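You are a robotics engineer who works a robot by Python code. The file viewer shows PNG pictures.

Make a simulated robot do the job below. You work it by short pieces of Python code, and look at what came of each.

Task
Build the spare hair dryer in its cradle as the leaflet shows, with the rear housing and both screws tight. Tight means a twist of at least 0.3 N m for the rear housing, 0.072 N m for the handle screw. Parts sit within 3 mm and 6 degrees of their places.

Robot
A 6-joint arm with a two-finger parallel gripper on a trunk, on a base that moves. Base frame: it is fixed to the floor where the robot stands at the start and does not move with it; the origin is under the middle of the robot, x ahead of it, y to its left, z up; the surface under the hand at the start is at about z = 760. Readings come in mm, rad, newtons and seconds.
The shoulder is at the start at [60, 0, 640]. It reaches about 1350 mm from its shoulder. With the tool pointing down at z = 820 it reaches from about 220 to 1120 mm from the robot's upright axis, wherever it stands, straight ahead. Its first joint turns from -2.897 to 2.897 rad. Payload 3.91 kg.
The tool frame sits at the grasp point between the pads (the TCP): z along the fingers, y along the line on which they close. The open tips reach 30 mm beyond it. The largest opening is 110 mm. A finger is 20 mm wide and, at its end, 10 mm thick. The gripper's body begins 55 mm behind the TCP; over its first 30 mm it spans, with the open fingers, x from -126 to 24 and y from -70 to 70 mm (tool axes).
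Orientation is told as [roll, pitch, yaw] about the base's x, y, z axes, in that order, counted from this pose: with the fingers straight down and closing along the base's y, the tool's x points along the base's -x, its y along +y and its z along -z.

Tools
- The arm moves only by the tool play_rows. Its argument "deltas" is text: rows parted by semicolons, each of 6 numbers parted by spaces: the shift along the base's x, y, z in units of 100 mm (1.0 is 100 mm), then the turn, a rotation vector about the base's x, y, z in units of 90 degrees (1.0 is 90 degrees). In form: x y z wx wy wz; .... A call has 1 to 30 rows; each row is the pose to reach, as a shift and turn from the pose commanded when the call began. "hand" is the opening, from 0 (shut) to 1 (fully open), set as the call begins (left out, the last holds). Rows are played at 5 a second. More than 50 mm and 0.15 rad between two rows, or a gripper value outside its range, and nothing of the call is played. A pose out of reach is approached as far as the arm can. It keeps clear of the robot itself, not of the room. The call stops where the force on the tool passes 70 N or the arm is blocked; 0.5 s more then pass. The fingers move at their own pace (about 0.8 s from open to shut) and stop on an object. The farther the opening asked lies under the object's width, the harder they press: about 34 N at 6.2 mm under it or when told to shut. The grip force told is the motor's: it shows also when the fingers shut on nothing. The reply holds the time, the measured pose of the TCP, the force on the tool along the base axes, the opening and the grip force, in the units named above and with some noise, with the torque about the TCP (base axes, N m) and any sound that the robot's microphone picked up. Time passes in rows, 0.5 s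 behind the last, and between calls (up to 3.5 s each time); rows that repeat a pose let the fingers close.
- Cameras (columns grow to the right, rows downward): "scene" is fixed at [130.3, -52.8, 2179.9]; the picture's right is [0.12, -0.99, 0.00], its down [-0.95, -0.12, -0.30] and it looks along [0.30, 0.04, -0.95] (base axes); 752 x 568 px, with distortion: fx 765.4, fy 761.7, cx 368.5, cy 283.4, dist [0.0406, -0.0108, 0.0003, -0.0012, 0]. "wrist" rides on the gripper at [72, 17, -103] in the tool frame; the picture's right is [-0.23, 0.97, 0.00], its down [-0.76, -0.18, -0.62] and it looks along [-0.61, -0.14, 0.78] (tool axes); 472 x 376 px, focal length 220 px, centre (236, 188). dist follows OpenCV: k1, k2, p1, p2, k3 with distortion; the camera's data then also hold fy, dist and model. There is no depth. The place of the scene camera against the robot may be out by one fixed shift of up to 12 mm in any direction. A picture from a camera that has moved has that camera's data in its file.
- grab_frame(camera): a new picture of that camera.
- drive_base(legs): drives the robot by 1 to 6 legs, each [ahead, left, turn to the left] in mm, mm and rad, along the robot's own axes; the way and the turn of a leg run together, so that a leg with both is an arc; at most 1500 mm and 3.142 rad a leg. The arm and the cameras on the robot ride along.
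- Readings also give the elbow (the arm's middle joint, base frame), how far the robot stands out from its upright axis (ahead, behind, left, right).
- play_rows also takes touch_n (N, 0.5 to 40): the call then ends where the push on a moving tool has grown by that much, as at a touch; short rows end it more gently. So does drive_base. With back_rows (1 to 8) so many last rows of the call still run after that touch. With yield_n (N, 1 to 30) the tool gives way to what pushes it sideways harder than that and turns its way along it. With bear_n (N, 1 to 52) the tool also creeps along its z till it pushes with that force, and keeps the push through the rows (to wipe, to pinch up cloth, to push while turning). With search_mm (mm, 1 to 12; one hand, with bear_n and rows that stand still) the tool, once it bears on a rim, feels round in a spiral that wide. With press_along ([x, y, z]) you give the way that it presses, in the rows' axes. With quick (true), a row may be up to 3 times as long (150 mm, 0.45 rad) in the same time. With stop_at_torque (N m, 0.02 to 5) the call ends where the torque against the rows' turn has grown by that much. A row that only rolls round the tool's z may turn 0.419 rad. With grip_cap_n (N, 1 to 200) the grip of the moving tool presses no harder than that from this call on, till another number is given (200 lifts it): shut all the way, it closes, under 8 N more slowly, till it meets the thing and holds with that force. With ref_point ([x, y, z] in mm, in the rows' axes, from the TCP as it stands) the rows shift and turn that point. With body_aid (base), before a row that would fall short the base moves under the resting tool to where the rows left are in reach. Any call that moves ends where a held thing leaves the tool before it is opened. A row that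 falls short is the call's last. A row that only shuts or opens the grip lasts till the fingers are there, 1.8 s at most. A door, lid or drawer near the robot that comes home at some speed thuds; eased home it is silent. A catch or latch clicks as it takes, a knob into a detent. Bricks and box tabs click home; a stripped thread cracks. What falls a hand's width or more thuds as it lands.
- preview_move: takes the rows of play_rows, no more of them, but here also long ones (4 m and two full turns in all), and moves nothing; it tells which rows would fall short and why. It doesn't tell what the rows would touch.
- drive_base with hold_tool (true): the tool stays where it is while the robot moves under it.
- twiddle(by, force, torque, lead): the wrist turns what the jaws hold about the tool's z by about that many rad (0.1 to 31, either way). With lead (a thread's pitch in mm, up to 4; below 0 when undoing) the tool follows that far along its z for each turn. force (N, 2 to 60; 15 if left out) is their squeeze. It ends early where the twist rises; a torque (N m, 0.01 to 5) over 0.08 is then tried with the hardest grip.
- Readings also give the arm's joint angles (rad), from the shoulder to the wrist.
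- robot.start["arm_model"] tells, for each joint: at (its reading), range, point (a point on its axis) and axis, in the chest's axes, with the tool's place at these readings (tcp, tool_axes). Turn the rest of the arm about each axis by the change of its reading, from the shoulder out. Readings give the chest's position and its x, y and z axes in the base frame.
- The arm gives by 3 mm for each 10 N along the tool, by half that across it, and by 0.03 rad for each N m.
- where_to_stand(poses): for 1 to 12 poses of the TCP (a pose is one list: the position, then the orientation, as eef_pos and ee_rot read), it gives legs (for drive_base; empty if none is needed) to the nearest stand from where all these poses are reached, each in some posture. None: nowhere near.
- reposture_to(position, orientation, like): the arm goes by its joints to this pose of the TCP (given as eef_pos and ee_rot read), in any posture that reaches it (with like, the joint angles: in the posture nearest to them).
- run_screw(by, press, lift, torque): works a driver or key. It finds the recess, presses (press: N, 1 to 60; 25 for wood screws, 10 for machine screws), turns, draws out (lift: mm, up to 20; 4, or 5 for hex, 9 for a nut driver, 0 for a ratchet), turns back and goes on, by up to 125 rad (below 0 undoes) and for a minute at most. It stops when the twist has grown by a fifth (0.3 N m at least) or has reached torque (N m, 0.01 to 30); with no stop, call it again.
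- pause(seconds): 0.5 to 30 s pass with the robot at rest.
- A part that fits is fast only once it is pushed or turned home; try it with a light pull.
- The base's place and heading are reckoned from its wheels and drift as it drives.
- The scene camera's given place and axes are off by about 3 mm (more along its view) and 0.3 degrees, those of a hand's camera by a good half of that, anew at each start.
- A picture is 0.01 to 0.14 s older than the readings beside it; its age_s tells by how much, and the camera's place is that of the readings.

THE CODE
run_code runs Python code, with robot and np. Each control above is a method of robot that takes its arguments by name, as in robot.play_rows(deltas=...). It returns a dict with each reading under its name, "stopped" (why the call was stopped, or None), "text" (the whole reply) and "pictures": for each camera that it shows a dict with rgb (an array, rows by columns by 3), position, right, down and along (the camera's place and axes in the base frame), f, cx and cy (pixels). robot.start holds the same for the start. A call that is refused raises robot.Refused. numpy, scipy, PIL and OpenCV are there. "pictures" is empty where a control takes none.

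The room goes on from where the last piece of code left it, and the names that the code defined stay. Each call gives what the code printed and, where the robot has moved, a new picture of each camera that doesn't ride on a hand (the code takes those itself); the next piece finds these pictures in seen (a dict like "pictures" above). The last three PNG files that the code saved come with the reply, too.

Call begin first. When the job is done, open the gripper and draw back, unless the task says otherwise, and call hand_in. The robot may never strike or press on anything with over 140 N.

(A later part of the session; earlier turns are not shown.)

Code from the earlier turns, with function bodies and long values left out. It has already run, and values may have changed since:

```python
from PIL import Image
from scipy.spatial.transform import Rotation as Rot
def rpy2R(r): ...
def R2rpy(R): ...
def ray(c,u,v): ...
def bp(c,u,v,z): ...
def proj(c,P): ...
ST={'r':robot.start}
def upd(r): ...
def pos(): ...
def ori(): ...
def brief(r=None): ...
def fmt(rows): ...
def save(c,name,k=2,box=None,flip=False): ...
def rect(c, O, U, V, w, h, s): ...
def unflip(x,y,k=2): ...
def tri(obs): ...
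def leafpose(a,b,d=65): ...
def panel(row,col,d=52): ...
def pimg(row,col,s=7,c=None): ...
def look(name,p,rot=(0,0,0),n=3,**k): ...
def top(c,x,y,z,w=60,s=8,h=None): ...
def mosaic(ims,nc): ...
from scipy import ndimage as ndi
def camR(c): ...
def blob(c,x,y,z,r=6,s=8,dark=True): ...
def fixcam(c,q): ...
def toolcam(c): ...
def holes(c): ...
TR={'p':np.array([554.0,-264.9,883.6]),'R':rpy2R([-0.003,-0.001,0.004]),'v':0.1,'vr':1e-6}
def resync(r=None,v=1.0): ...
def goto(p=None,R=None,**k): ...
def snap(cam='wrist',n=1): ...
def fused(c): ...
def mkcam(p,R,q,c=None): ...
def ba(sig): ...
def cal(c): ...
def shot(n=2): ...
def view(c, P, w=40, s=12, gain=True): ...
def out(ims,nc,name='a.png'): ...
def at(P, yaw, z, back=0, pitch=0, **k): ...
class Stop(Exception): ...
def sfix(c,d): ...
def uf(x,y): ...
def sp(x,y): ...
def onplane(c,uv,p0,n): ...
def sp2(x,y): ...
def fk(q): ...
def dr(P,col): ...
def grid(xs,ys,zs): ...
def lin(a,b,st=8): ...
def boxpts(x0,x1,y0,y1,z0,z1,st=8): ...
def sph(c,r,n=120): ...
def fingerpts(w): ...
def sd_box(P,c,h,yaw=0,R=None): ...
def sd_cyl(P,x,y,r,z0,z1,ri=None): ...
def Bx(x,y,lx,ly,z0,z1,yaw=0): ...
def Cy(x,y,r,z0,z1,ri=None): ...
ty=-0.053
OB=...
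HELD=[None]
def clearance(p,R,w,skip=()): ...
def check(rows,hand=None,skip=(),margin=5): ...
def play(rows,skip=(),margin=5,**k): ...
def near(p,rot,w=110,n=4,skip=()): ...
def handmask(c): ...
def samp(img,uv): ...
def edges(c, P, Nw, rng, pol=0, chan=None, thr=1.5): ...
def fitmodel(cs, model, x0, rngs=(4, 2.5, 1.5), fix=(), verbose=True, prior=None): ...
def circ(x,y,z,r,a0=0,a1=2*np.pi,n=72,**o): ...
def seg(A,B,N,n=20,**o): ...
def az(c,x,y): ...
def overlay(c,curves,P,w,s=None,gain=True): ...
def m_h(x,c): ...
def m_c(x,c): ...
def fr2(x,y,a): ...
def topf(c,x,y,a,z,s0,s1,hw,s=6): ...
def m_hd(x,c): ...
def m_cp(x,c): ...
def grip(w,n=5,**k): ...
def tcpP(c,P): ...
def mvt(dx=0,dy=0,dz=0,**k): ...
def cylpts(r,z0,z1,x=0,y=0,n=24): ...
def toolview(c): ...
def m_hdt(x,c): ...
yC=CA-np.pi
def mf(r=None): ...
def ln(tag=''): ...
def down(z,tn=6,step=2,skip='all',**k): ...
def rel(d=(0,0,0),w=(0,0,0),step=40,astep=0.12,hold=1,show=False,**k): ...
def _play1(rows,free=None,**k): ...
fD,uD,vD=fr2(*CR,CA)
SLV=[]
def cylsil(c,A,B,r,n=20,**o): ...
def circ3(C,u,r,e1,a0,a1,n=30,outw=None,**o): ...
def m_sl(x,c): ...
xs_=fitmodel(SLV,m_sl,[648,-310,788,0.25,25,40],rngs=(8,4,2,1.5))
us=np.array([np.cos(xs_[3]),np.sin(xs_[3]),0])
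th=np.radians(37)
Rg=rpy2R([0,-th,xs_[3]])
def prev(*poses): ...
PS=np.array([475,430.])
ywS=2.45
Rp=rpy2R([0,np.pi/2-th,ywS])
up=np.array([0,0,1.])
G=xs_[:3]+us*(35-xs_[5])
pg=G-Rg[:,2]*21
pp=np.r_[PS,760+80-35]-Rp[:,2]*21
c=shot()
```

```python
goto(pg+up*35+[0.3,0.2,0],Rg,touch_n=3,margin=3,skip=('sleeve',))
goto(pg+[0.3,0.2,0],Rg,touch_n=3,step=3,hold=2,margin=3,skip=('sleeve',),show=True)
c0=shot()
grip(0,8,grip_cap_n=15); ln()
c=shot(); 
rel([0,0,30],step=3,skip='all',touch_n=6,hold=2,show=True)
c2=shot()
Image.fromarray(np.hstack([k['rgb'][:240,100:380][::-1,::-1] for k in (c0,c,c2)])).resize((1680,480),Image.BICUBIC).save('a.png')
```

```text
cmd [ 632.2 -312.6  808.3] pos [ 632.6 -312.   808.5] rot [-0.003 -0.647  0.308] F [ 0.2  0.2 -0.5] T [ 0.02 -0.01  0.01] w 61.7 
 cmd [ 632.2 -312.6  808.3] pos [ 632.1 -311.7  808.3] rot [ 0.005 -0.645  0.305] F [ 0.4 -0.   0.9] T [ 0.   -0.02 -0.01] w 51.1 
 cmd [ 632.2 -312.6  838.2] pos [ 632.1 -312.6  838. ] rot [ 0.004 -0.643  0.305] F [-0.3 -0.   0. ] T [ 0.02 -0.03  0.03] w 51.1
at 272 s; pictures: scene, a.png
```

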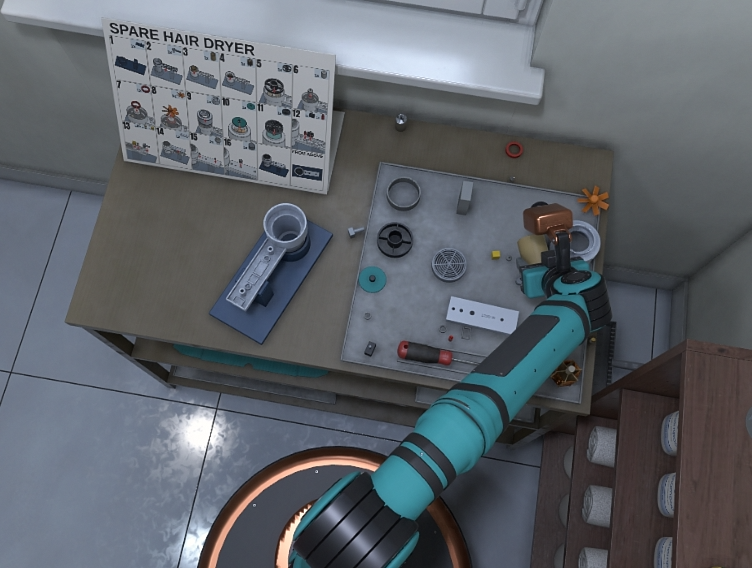

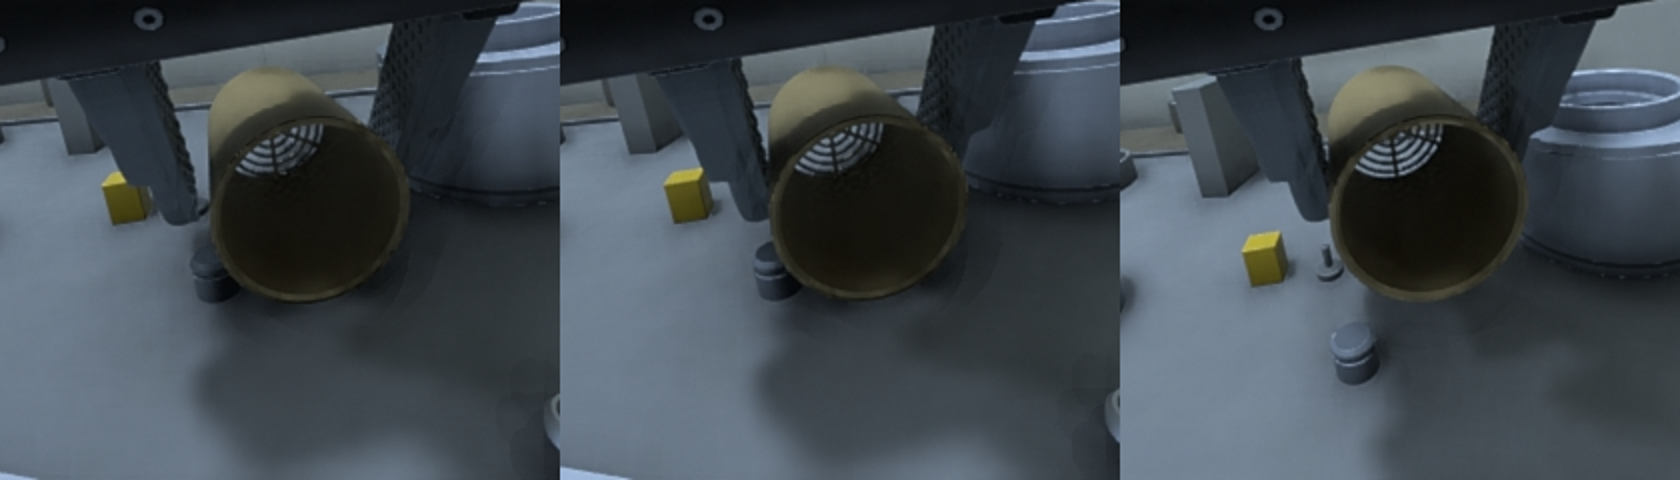

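```python
del OB['sleeve']
ut=Rg.T@us; Ct=Rg.T@(xs_[:3]-pg)
def cyl_t(C,u,r,hl):
    Rz=Rot.align_vectors([u],[[0,0,1]])[0].as_matrix(); return cylpts(r,-hl,hl)@Rz.T+C
HELD[0]=cyl_t(Ct,ut,25.5,40)
goto(pg+up*170,Rg,step=30)
goto([560,0,1000],[0,0,1.0],step=35,astep=0.1)
goto([480,400,1000],[0,0.2,ywS],step=35,astep=0.1)
goto(pp+up*100,Rp,step=30,astep=0.1)
goto(pp+up*12,Rp,step=15,hold=2,show=True)
c=shot(); save(c,'w.png',2,(0,0,472,260),flip=True)
r=down(pp[2]-6,3,step=1.5); ln(); print(pp)
```

```text
cmd [462.  440.8 829.9] pos [461.4 441.5 831.2] rot [-0.001  0.919  2.446] F [ 0.4 -0.2 -0.7] T [0.02 0.   0.02] w 51.1 
 cmd [462.  440.8 817.6] pos [462.4 441.3 817.6] rot [0.    0.922 2.448] F [0.4 0.1 2.6] T [-0.07 -0.06  0.03] w 51.1 stopped in row 11: the force on the tool changed by as much as was ask
[462.082 440.696 817.638]
at 287 s; pictures: scene, w.png
```

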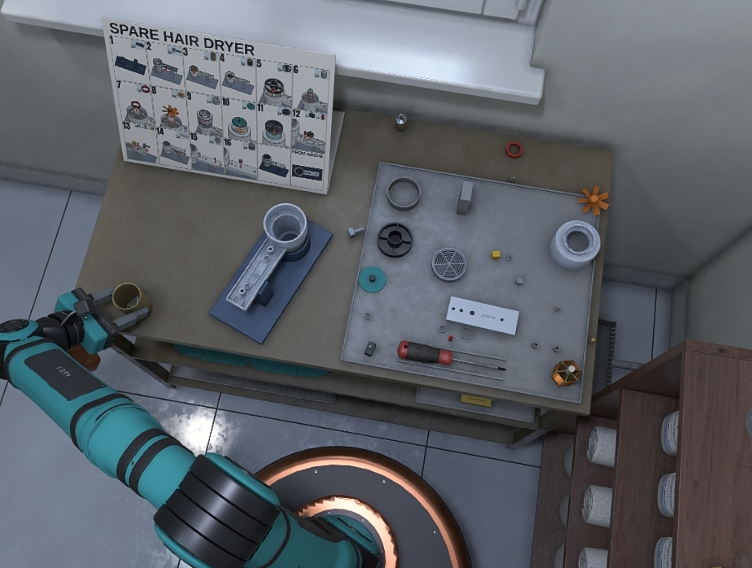

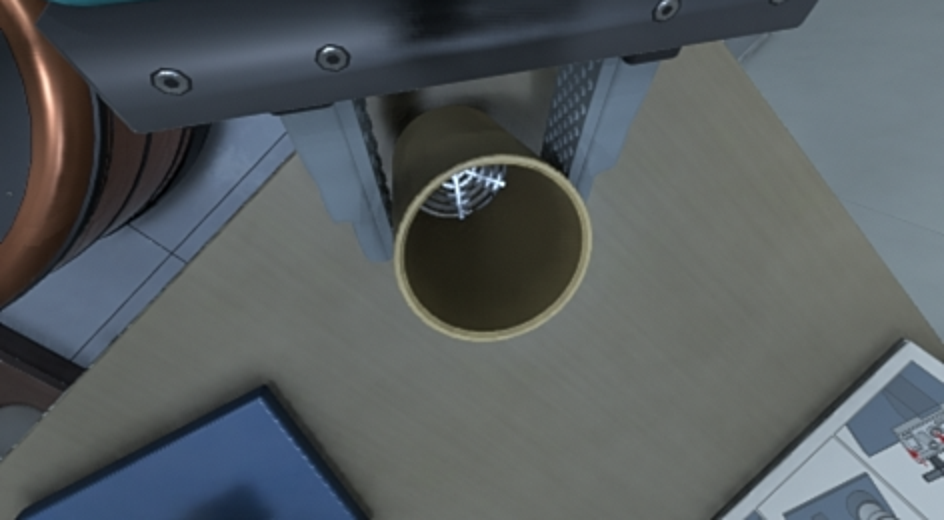

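```python
grip(72,5); HELD[0]=None; OB['sleeve']=Cy(*PS,26,760,841)
rel(-TR['R'][:,2]*20+[0,0,60],step=10,touch_n=3,skip=('sleeve',)); rel([0,0,50])
goto([490,420,940],[0,0,ywS],astep=0.1)
SV2=[]
for yaw in (2.3,1.0,-0.4):
    goto([*PS,900],[0,0,yaw],hold=2); SV2.append(shot())
def m_ring(x,c,k1=dict(chan=(1,0,-1),pol=-1),k2=dict(pol=1)):
    a=az(c,x[0],x[1]); return [circ(x[0],x[1],x[2],x[3],a-1.5,a+1.5,**k1),circ(x[0],x[1],x[2],x[4],**k2)]
xs2=fitmodel(SV2,m_ring,[*PS,840,25.5,23.5],rngs=(4,2,1.5))
out([overlay(c,m_ring(xs2,c),xs2[:3],90,4) for c in SV2],3)
goto([580,420,880],[0,0,-0.4]); grip(0,5); goto([580,420,800]); r=down(785,3,step=1); ln('table touch'); 
for i in range(2):
    rel([0,0,5],skip='all',hold=2); r=down(785,3,step=1); ln('table touch')
rel([0,0,100],skip=('table',))
```

```text
fit [474.606 430.238 838.166  26.122  23.724] n [142, 142, 144] mad [0.2, 0.4, 0.21]
table touch cmd [580.  419.9 789.8] pos [580.5 419.7 789.8] rot [-0.002  0.001 -0.4  ] F [1.2 2.1 1.2] T [ 0.06 -0.04 -0.05] w 0.0 stopped in row 12: the force on the tool changed by as much as was ask
table touch cmd [580.4 420.1 790.6] pos [580.7 420.1 790.6] rot [-0.002  0.001 -0.4  ] F [-0.3  1.3  2.1] T [ 0.06 -0.02  0.03] w 0.0 stopped in row 9: the force on the tool changed by as much as was aske
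table touch cmd [580.4 420.2 790.1] pos [579.6 420.3 790.1] rot [-0.002  0.001 -0.4  ] F [0.6 0.8 1.7] T [ 0.06  0.01 -0.01] w 0.0 stopped in row 8: the force on the tool changed by as much as was aske
at 319 s; pictures: scene, a.png
```

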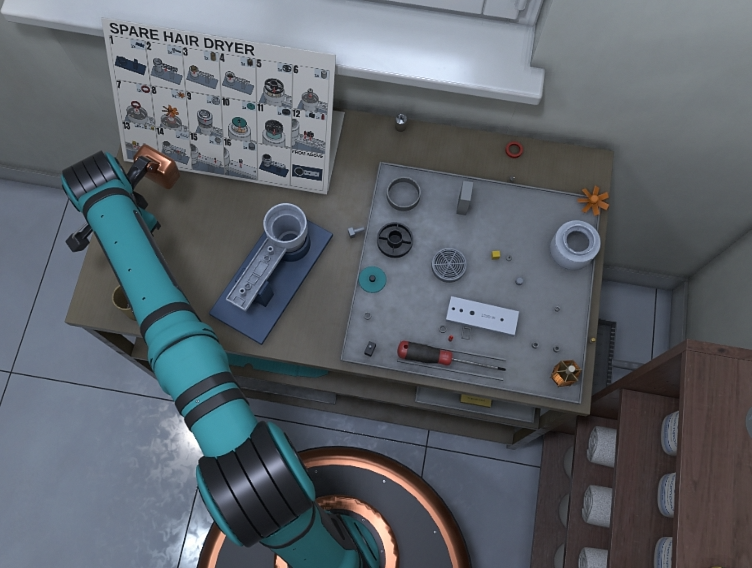

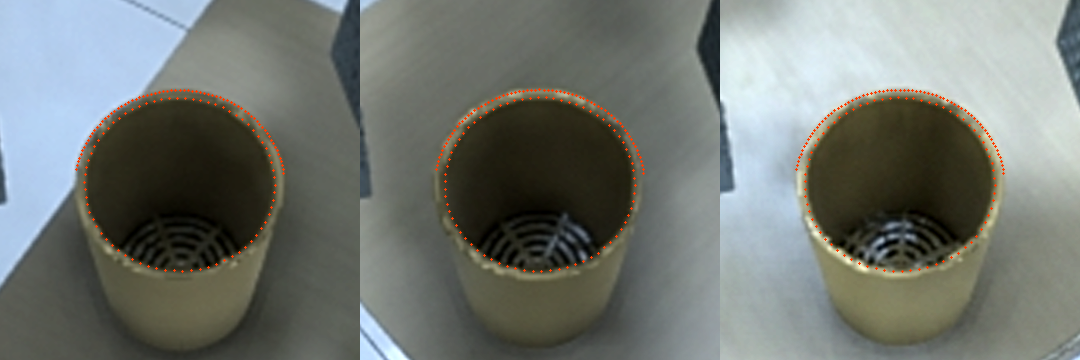

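```python
PS=np.array(xs2[:2]); OB['sleeve']=Cy(*PS,25.6,760,840,23.5)
grip(60,4)
goto([PS[0]+60*np.cos(yC),PS[1]+60*np.sin(yC),890],[0,0,yC],hold=2); c=shot(3)
def gain(im):
    im=im.astype(float); lo=np.percentile(im,0.5)*.7; return np.clip((im-lo)/(np.percentile(im,99.5)-lo+1e-6)*245,0,255).astype(np.uint8)
def spokes(c,x,y,z,r0,r1,k):
    a=np.radians(np.arange(0,360,1.)); rr=np.linspace(r0,r1,30)
    P=np.stack([x+np.outer(np.cos(a),rr),y+np.outer(np.sin(a),rr),z+0*np.outer(a,rr)],-1)
    v=samp(c['rgb'].astype(float).mean(2),proj(c,P.reshape(-1,3))).reshape(360,-1).mean(1)
    v=v-ndi.median_filter(v,int(360/k*.6),mode='wrap')
    return np.angle((v*np.exp(1j*k*a)).sum())/k, v
a_s,v=spokes(c,*PS,762,5,20,6); print(np.degrees(a_s))
Image.fromarray(gain(top(c,*PS,762,80,7))).save('a.png')
```

```text
19.21673850565194
at 322 s; pictures: scene, a.png
```

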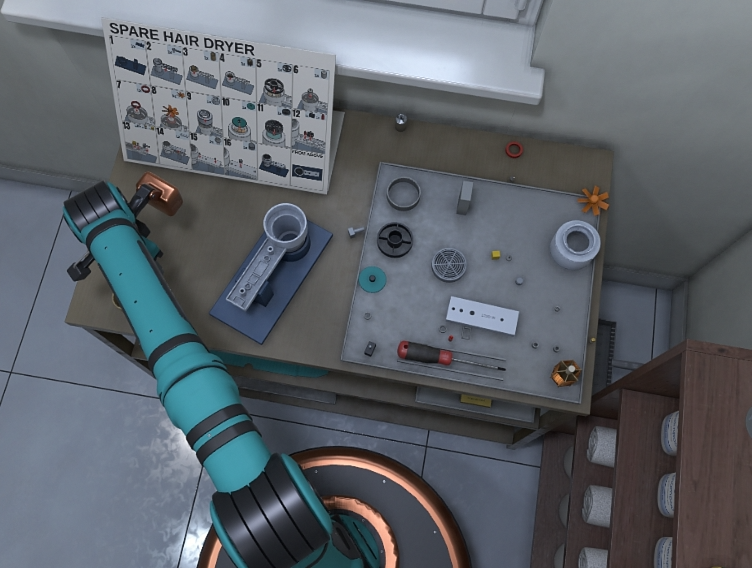

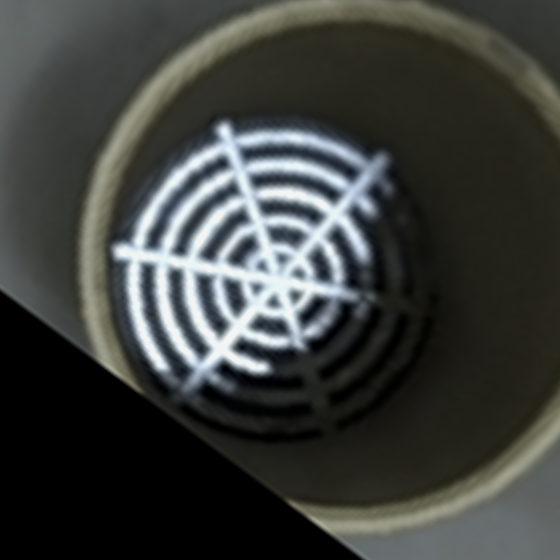

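```python
yS=a_s-np.pi/3
grip(10,5)
goto([*PS,885],[0,0,yS],hold=2)
goto([*PS,848],touch_n=3,step=5,hold=2,margin=2,show=True)
grip(20,4,grip_cap_n=12); ln(); 
grip(26,5); ln(); print(ST['r']['gripper_force'])
c=shot()
rel([0,0,15],step=2,skip='all',hold=3,show=True); print(ST['r']['gripper_force'])
c2=shot()
Image.fromarray(np.hstack([k['rgb'][40:240,130:350][::-1,::-1] for k in (c,c2)])).resize((1320,600),Image.BICUBIC).save('a.png')
```

```text
cmd [474.8 430.3 848. ] pos [475.7 430.5 848. ] rot [ 0.    -0.001 -0.712] F [-0.1 -0.3 -0.2] T [-0.01  0.01 -0.03] w 9.7 
 cmd [474.8 430.3 848. ] pos [475.8 430.2 847.6] rot [ 0.    -0.001 -0.712] F [-0.1  0.1  0.2] T [-0.03 -0.02 -0.01] w 20.1 
 cmd [474.8 430.3 848. ] pos [475.6 430.9 848.1] rot [-0.001 -0.001 -0.712] F [-0.  -0.  -0.2] T [ 0.04 -0.01 -0.02] w 23.7 
0.1
 cmd [474.7 430.4 862.9] pos [474.2 430.9 862.6] rot [-0.001 -0.001 -0.712] F [ 0.2  0.  -0. ] T [-0.02 -0.02  0.  ] w 23.7 
0.0
at 334 s; pictures: scene, a.png
```

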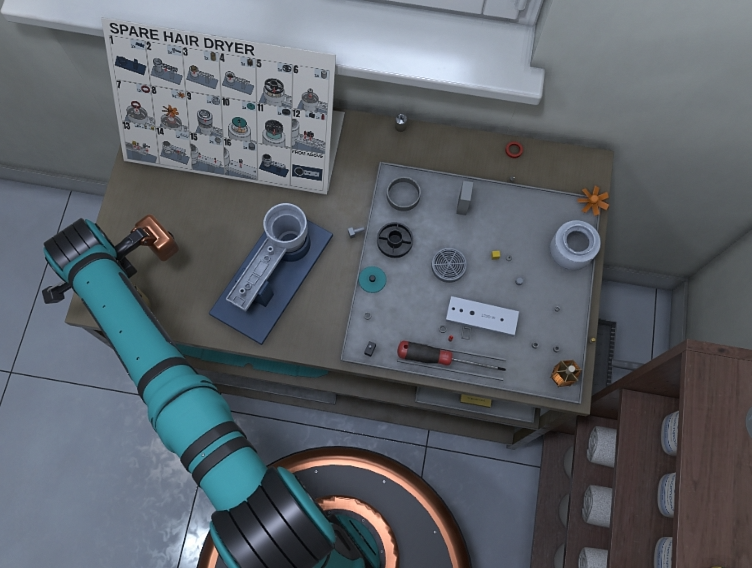

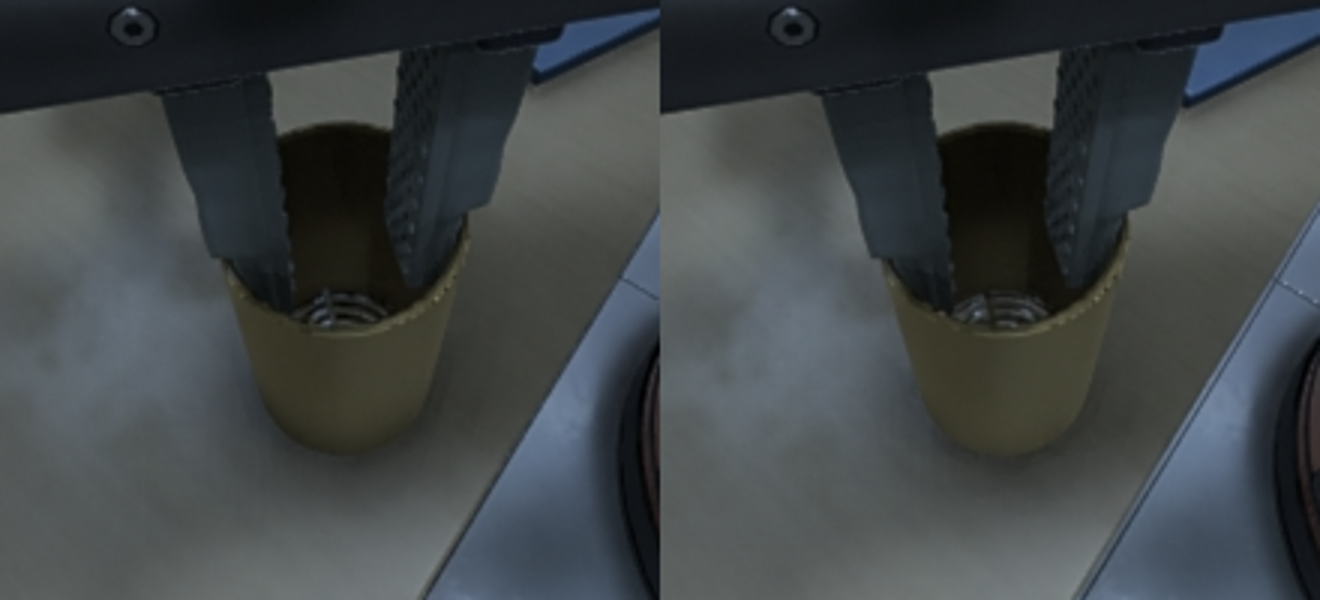

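```python
del OB['sleeve']; HELD[0]=cylpts(25.6,8,88)
HC=np.array([638.2,161.4])
rel([0,0,125],step=25,skip=('table',))
goto([*HC,990],[0,0,yC],step=30,astep=0.1)
goto([*HC,976],step=5,hold=3,touch_n=3,show=True)
c=shot(3)
def m_h2(x,c):
    a=az(c,x[0],x[1]); return [circ(x[0],x[1],x[2],x[3],a-1.6,a-0.9,n=20,pol=-1),circ(x[0],x[1],x[2],x[3],a+0.9,a+1.6,n=20,pol=-1),circ(x[0],x[1],x[2],x[4],a+1.7,a+4.6,pol=1)]
x=fitmodel([c],m_h2,[*HC,881,39.4,36],fix=(2,3,4),rngs=(3,1.5)); print(tcpP(c,x[:3]))
tv=toolview(c)
def m_slt(x,c):
    k=dict(chan=(1,0,-1),pol=-1); A=np.array([x[0],x[1],10]); B=np.array([x[2],x[3],88])
    return cylsil(c,A+(B-A)*.3,B,25.6,**k)+[circ(*B,25.6,-1.2,1.4,n=30,**k)]
x2=fitmodel([tv],m_slt,[0,0,0,0],rngs=(3,1.5))
out([overlay(c,m_h2(x,c),x[:3],110,6)],1)
```

```text
cmd [638.2 161.2 976.1] pos [638.4 160.3 976.4] rot [ 0.002 -0.001 -0.406] F [ 0.3  0.2 -0.3] T [ 0.02 -0.02 -0.01] w 23.7 
fit [637.508 162.261 881.     39.4    36.   ] n [101] mad [0.35]
[ 1.522  0.783 95.527]
fit [ 1.992  0.574  1.566 -0.199] n [70] mad [0.11]
at 340 s; pictures: scene, a.png
```

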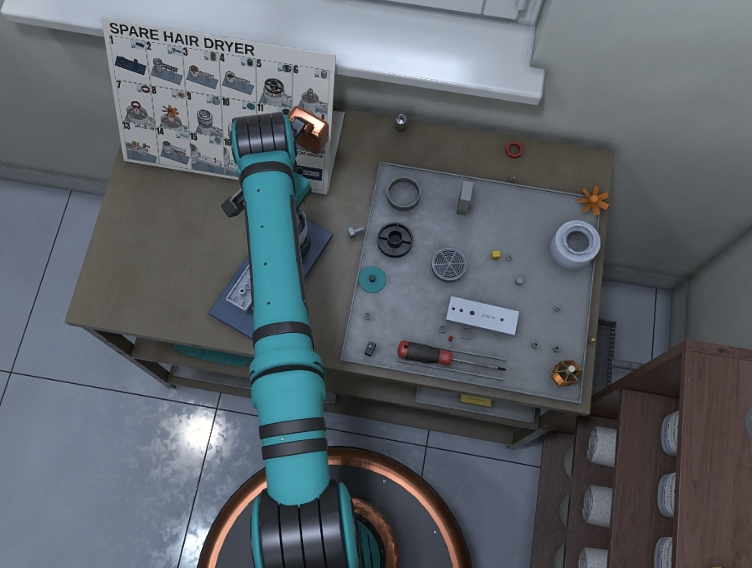

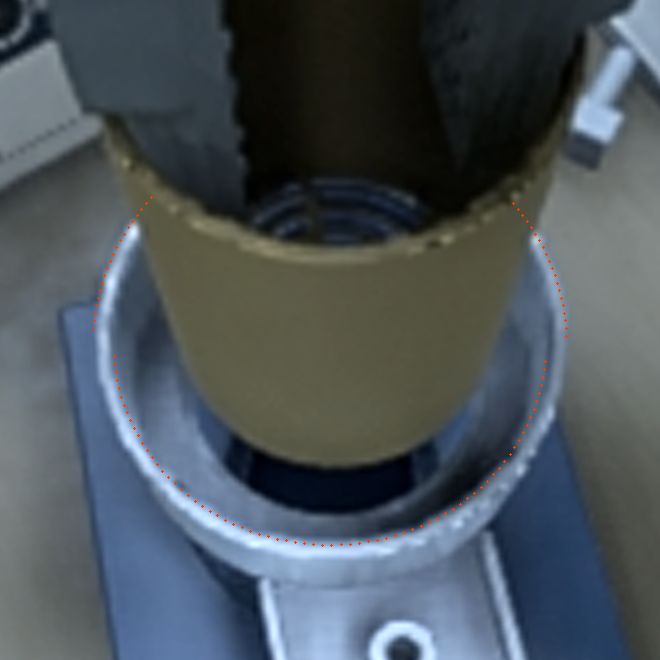

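```python
mvt(0,0.7,0,skip='all')
for z in (945,930,915,890,870,850):
    r=down(z,4,step=2 if z>900 else 3); ln()
    if r['stopped']: break
```

```text
cmd [638.6 161.7 945.2] pos [638.7 160.4 946.1] rot [ 0.002 -0.001 -0.408] F [-0.1 -0.4 -0.3] T [-0.02 -0.03  0.05] w 23.7 
 cmd [638.6 161.6 930. ] pos [638.3 160.9 929.8] rot [ 0.002 -0.001 -0.406] F [-0.3 -0.  -0.4] T [-0.02 -0.01 -0.03] w 23.7 
 cmd [638.6 161.5 915.1] pos [638.7 160.9 915.5] rot [ 0.002 -0.001 -0.408] F [ 0.1 -0.  -0.5] T [0.02 0.03 0.  ] w 23.7 
 cmd [638.6 161.5 890. ] pos [638.5 161.4 890. ] rot [ 0.002 -0.001 -0.406] F [ 0.2 -0.2  0.2] T [ 0.    0.   -0.03] w 23.7 
 cmd [638.6 161.5 869.9] pos [638.5 161.3 869.2] rot [ 0.002 -0.001 -0.408] F [ 0.  -0.5 -0.4] T [ 0.02 -0.01 -0.01] w 23.7 
 cmd [638.6 161.5 862.7] pos [640.  161.5 862.7] rot [ 0.004 -0.001 -0.408] F [-0.8  0.7  0.5] T [0.03 0.01 0.  ] w 23.7 stopped in row 5: the force on the tool changed by as much as was aske
at 355 s; pictures: scene
```

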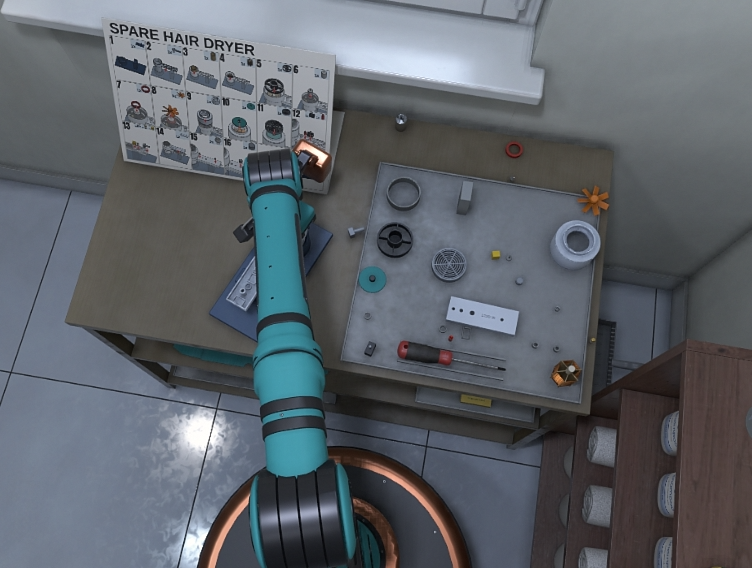

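```python
r=down(TR['p'][2]-4,8,step=1); ln(); print(r['text'].split('\n')[-3:])
grip(12,4); HELD[0]=None; ln()
rel([0,0,65],step=8,skip='all',touch_n=4)
grip(80,4)
goto(fD(-45,0,925),hold=2); c=shot(3)
goto(fD(0,0,925),hold=2); c2=shot(3)
def m_s3(x,c):
    return [circ(x[0],x[1],x[2],25.6,chan=(1,0,-1),pol=-1)]
x=fitmodel([c,c2],m_s3,[*HC,855],rngs=(3,1.5))
out([overlay(k,m_s3(x,k),x[:3],110,5) for k in (c,c2)],2)
```

```text
cmd [638.6 161.5 858.7] pos [639.8 161.7 862.6] rot [ 0.003 -0.003 -0.406] F [ 0.5 -1.1  7.6] T [ 0.03 -0.02  0.  ] w 23.7 
['chest position: [62.7, -0.3, 640.1]', 'chest axes: [[1.0, 0.0, -0.0027], [0.0, 1.0, -0.0004], [0.0027, 0.0004, 1.0]]', 'stops so far: 2, the hardest at 98 N']
 cmd [638.6 161.5 858.7] pos [638.4 161.1 860.2] rot [-0.001  0.    -0.408] F [ 0.  -0.4  1.3] T [-0.03  0.01  0.  ] w 12.0 
fit [637.2   161.665 856.714] n [72, 68] mad [0.21, 1.08]
at 365 s; pictures: scene, a.png
```

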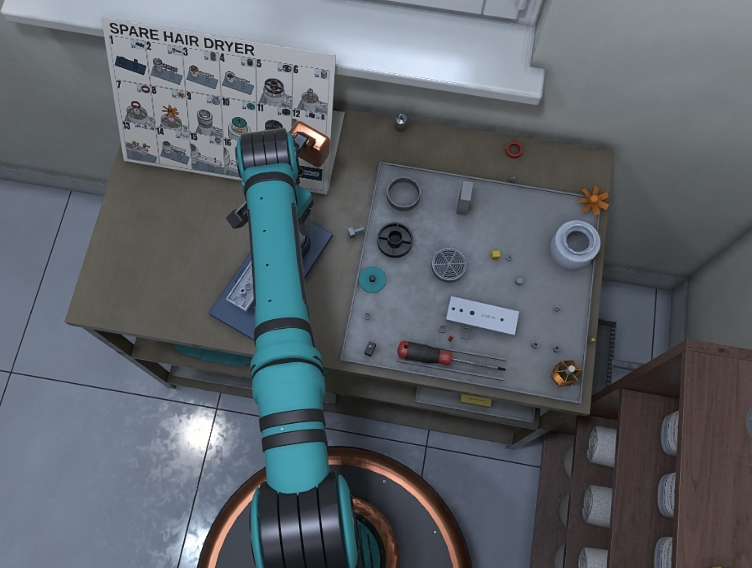

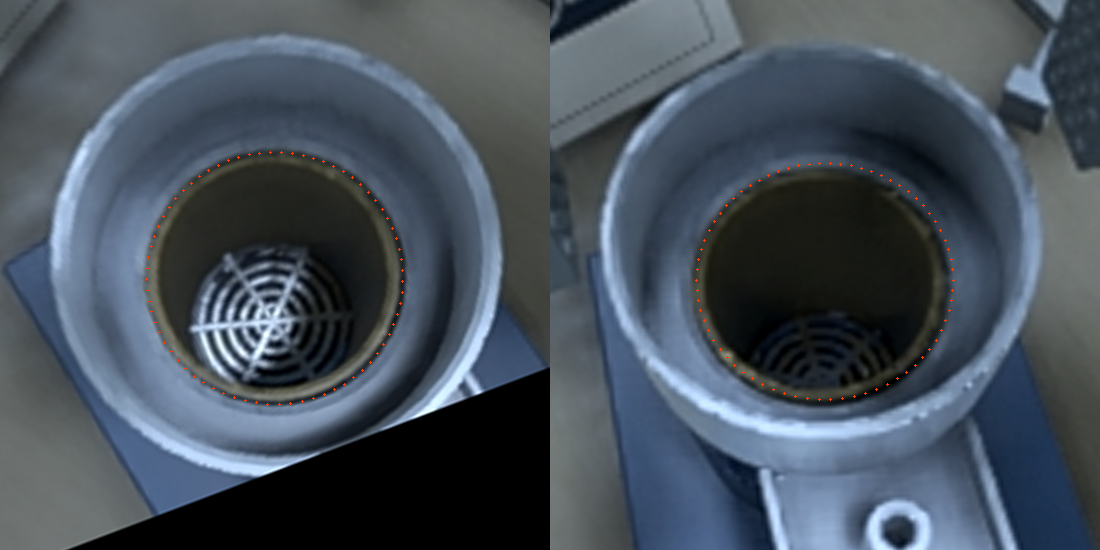

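```python
goto([600,100,960],[0,0,0]); goto([460,-350,940],[0,0,0])
HT=[]
for p,yaw in (([443,-378,892],0.5),([500,-378,892],0),([443,-378,892],-0.8),([443,-378,892],-2.0)):
    goto(p,[0,0,yaw],hold=2); HT.append(shot(3))
def m_top(x,c,k=dict(pol=-1)): return [circ(x[0],x[1],x[2],x[3],n=36,**k)]
xk=fitmodel(HT,m_top,[443,-378,837,6.5],rngs=(5,3,1.5))
out([overlay(c,m_top(xk,c),[*xk[:2],815],90,4.2) for c in HT],4)
Image.fromarray(gain(top(HT[1],*xk[:2],825,70,8))).save('b.png')
```

```text
Traceback (most recent call last):
  File "code44", line 5, in <module>
    goto(p,[0,0,yaw],hold=2); HT.append(shot(3))
    ~~~~^^^^^^^^^^^^^^^^^^^^
  File "code16", line 32, in goto
    return rel(d,w,**k)
  File "code30", line 16, in rel
    r=play(rows,**k)
  File "code23", line 59, in play
    if bad: raise Stop('would collide: %s'%bad)
            ^^^^^^^^^^^^^^^^^^^^^^^^^^^^^^^^^^^
Stop: would collide: {'shelf': (np.float64(0.4), array([-126.,  -40., -125.]), array([ 443., -378.,  892.]))}
at 376 s; pictures: scene
```

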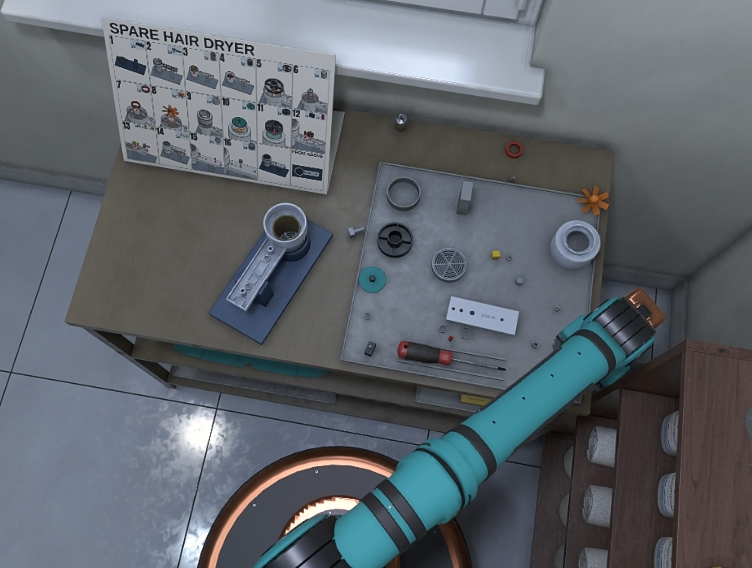

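```python
def m_top(x,c,k=dict(pol=-1)): return [circ(x[0],x[1],x[2],x[3],n=36,**k)]
xk=fitmodel(HT,m_top,[443,-378,837,6.5],rngs=(5,3,1.5))
out([overlay(c,m_top(xk,c),[*xk[:2],815],90,5) for c in HT],3)
Image.fromarray(gain(top(HT[1],*xk[:2],825,70,8))).save('b.png')
```

```text
fit [ 442.968 -378.531  839.486    5.909] n [36, 36, 36] mad [0.53, 0.44, 0.18]
at 376 s; pictures: a.png, b.png
```

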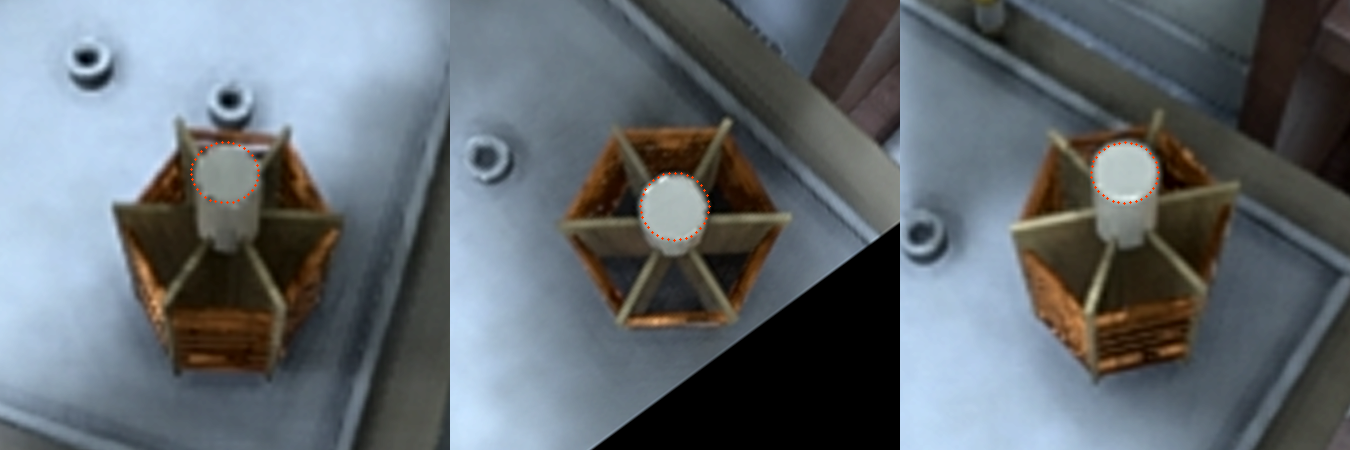

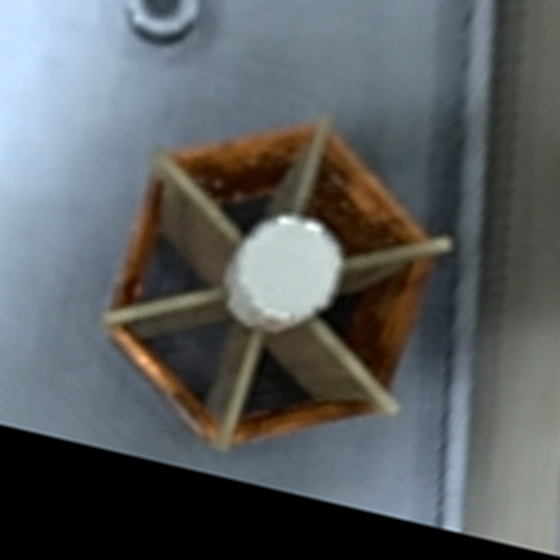

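```python
yHt=np.radians(-17)
goto([*xk[:2],885],[0,0,yHt]); grip(26,5)
goto([*xk[:2],857.5],touch_n=3,step=4,hold=3,skip=('heater',),show=True)
c=shot(); x=fitmodel([c],m_top,xk,fix=(2,3),rngs=(3,1.5)); e=tcpP(c,x[:3]); print(e)
if np.linalg.norm(e[:2])<3: mvt(e[0]*.6,e[1]*.8,0,skip=('heater',),hold=2)
grip(0,7,grip_cap_n=25); ln()
rel([0,0,20],step=3,skip='all',hold=2,touch_n=6,show=True)
c2=shot(3); tv=toolview(c2); xt=fitmodel([tv],m_top,[0,0,18,5.9],fix=(2,3),rngs=(3,1.5))
Image.fromarray(np.hstack([k['rgb'][80:220,165:315][::-1,::-1] for k in (c,c2)])).resize((1200,560),Image.BICUBIC).save('a.png')
```

```text
cmd [ 442.9 -378.3  857.5] pos [ 442.4 -377.1  857.2] rot [ 0.     0.004 -0.295] F [-0.1  0.1 -0.4] T [-0.02 -0.01  0.  ] w 25.8 
fit [ 441.924 -378.354  839.486    5.909] n [35] mad [0.25]
[ 0.34  -0.714 18.21 ]
 cmd [ 442.6 -378.9  857.5] pos [ 443.  -379.   858.1] rot [ 0.003  0.001 -0.295] F [0.3 0.1 0.7] T [-0.04 -0.04 -0.04] w 10.7 
 cmd [ 442.6 -378.9  877.5] pos [ 442.6 -378.8  877.1] rot [ 0.003  0.003 -0.295] F [-0.3 -0.1 -0.1] T [ 0.   -0.02 -0.02] w 10.7 
fit [ 1.485  0.    18.     5.9  ] n [1] mad [0.0]
at 389 s; pictures: scene, a.png
```

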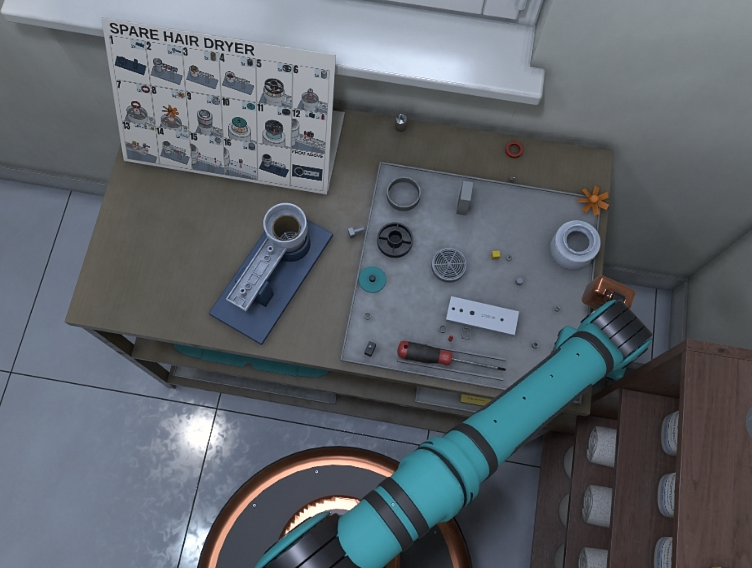

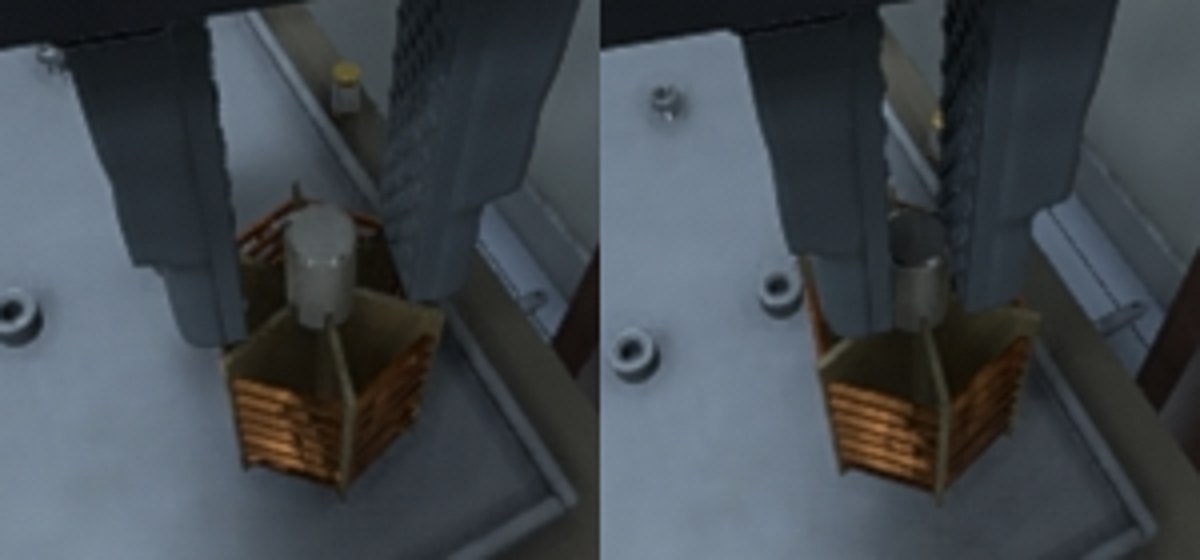

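```python
del OB['heater']; HELD[0]=cylpts(22.5,32,92)
HC=np.array([638.2,161.5])
rel([0,0,115],step=25,skip=('tray',))
goto([560,-100,995],step=35); goto([*HC,992],[0,0,yC],step=35)
goto([*HC,978],step=5,hold=3,touch_n=3,show=True)
c=shot(3); x=fitmodel([c],m_h2,[*HC,881,39.4,36],fix=(2,3,4),rngs=(3,1.5)); print(tcpP(c,x[:3]))
for z in (953,940,920,890,860):
    r=down(z,3.5,step=2 if z>930 else 3); ln()
    if r['stopped']: break
c2=shot(2)
Image.fromarray(np.hstack([k['rgb'][50:230,145:335][::-1,::-1] for k in (c,c2)])).resize((1140,540),Image.BICUBIC).save('a.png')
```

```text
Traceback (most recent call last):
  File "code47", line 6, in <module>
    goto([*HC,978],step=5,hold=3,touch_n=3,show=True)
    ~~~~^^^^^^^^^^^^^^^^^^^^^^^^^^^^^^^^^^^^^^^^^^^^^
  File "code16", line 32, in goto
    return rel(d,w,**k)
  File "code30", line 16, in rel
    r=play(rows,**k)
  File "code23", line 59, in play
    if bad: raise Stop('would collide: %s'%bad)
            ^^^^^^^^^^^^^^^^^^^^^^^^^^^^^^^^^^^
Stop: would collide: {'housing': (np.float64(5.0), array([ 6., 22., 92.]), array([638., 162., 978.]))}
at 396 s; pictures: scene
```

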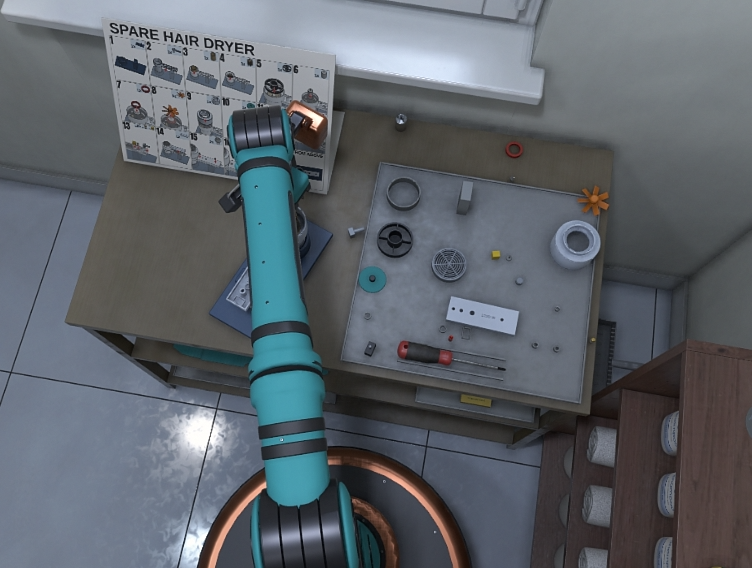

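```python
goto([*HC,978],step=5,hold=3,touch_n=3,show=True,skip=('housing',))
c=shot(3); x=fitmodel([c],m_h2,[*HC,881,39.4,36],fix=(2,3,4),rngs=(3,1.5)); print(tcpP(c,x[:3]))
for z in (953,940,920,890,860):
    r=down(z,3.5,step=2 if z>930 else 3); ln()
    if r['stopped']: break
c2=shot(2)
Image.fromarray(np.hstack([k['rgb'][50:230,145:335][::-1,::-1] for k in (c,c2)])).resize((1140,540),Image.BICUBIC).save('a.png')
```

```text
cmd [638.4 161.3 978. ] pos [639.5 160.4 977.9] rot [-0.007 -0.001 -0.402] F [-0.1  0.1 -0.2] T [-0.01  0.01 -0.03] w 10.7 
fit [638.095 162.456 881.     39.4    36.   ] n [109] mad [0.3]
[ 1.373  2.133 97.086]
 cmd [638.4 161.2 953.1] pos [638.3 160.4 953.7] rot [-0.007 -0.001 -0.402] F [ 0.2  0.1 -0.4] T [0.03 0.01 0.  ] w 10.7 
 cmd [638.4 161.2 940.1] pos [638.5 160.9 940.8] rot [-0.007 -0.001 -0.402] F [ 0.  -0.  -0.4] T [-0.01 -0.02 -0.03] w 10.7 
 cmd [638.2 161.2 920.1] pos [636.9 161.2 920.4] rot [-0.007 -0.001 -0.402] F [-0.2  0.  -0.4] T [-0.04 -0.03  0.02] w 10.7 
 cmd [638.4 161.3 890. ] pos [639.4 162.  890.3] rot [-0.007 -0.001 -0.402] F [ 0.2 -0.4 -0.3] T [ 0.   -0.01  0.01] w 10.7 
 cmd [638.4 161.3 870.1] pos [638.1 159.5 870.1] rot [-0.007 -0.001 -0.402] F [ 0.2 -0.8  0.7] T [-0.01 -0.03  0.02] w 10.7 stopped in row 10: the force on the tool changed by as much as was ask
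at 410 s; pictures: scene, a.png
```

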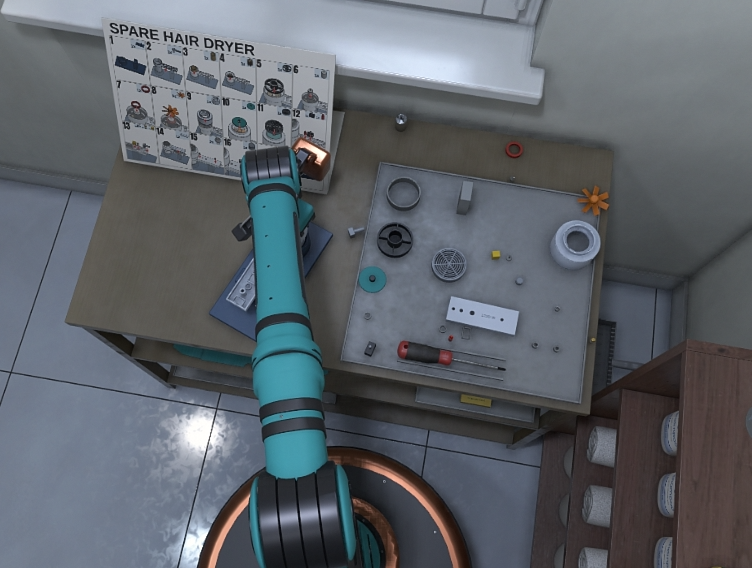

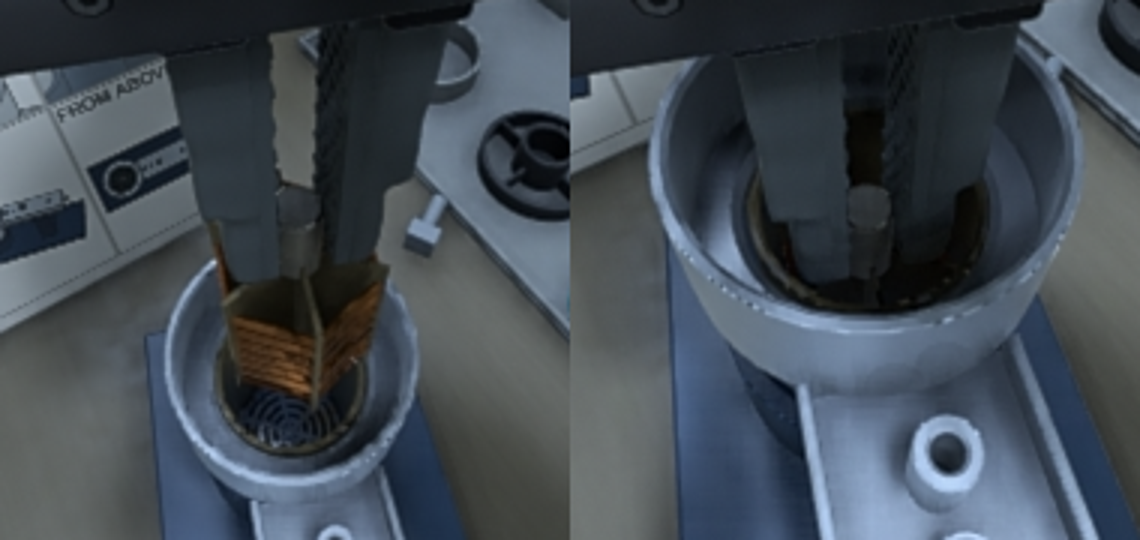

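```python
r=down(TR['p'][2]-3,8,step=1); ln()
rel([0,0,2.5],skip='all'); grip(18,5); HELD[0]=None; ln()
rel([0,0,60],step=8,skip='all',touch_n=4)
grip(70,4)
goto(fD(-45,0,925),hold=2); ch=shot(3)
SP=[]
goto([674,-40,925],[0,0,0])
for p,yaw in (([700,-40,850],0),([674,-40,850],1.4),([674,-40,850],-1.4),([674,-40,850],0)):
    goto(p,[0,0,yaw],hold=2); SP.append(shot(3))
def m_sp(x,c):
    a=az(c,x[0],x[1]); return [circ(x[0],x[1],x[2],x[3],a-1.3,a+1.3,pol=1),circ(x[0],x[1],x[4],x[3],a+1.9,a+4.4,pol=1)]
xsp=fitmodel(SP,m_sp,[672,-41,775,35,766],rngs=(5,3,1.5))
out([view(ch,[*HC,850],100,4)]+[overlay(c,m_sp(xsp,c),xsp[:3],100,4) for c in SP[1:]],4)
Image.fromarray(np.hstack([gain(top(c,*xsp[:2],786,90,6)) for c in SP[:3]])).save('b.png')
```

```text
cmd [638.4 161.3 870. ] pos [638.1 159.6 870. ] rot [-0.007 -0.002 -0.402] F [-1.5 -0.9  7.1] T [-0.06  0.01  0.01] w 10.7 stopped in row 6: the force on the tool changed by as much as was aske
 cmd [638.5 161.3 872.5] pos [638.7 160.9 872.3] rot [-0.009 -0.001 -0.402] F [-0.2  0.1  0. ] T [ 0.03 -0.02  0.  ] w 17.7 
fit [671.75  -39.527 778.894  35.08  766.062] n [90, 144, 144, 144] mad [0.65, 0.14, 0.1, 0.1]
at 434 s; pictures: scene, a.png, b.png
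```

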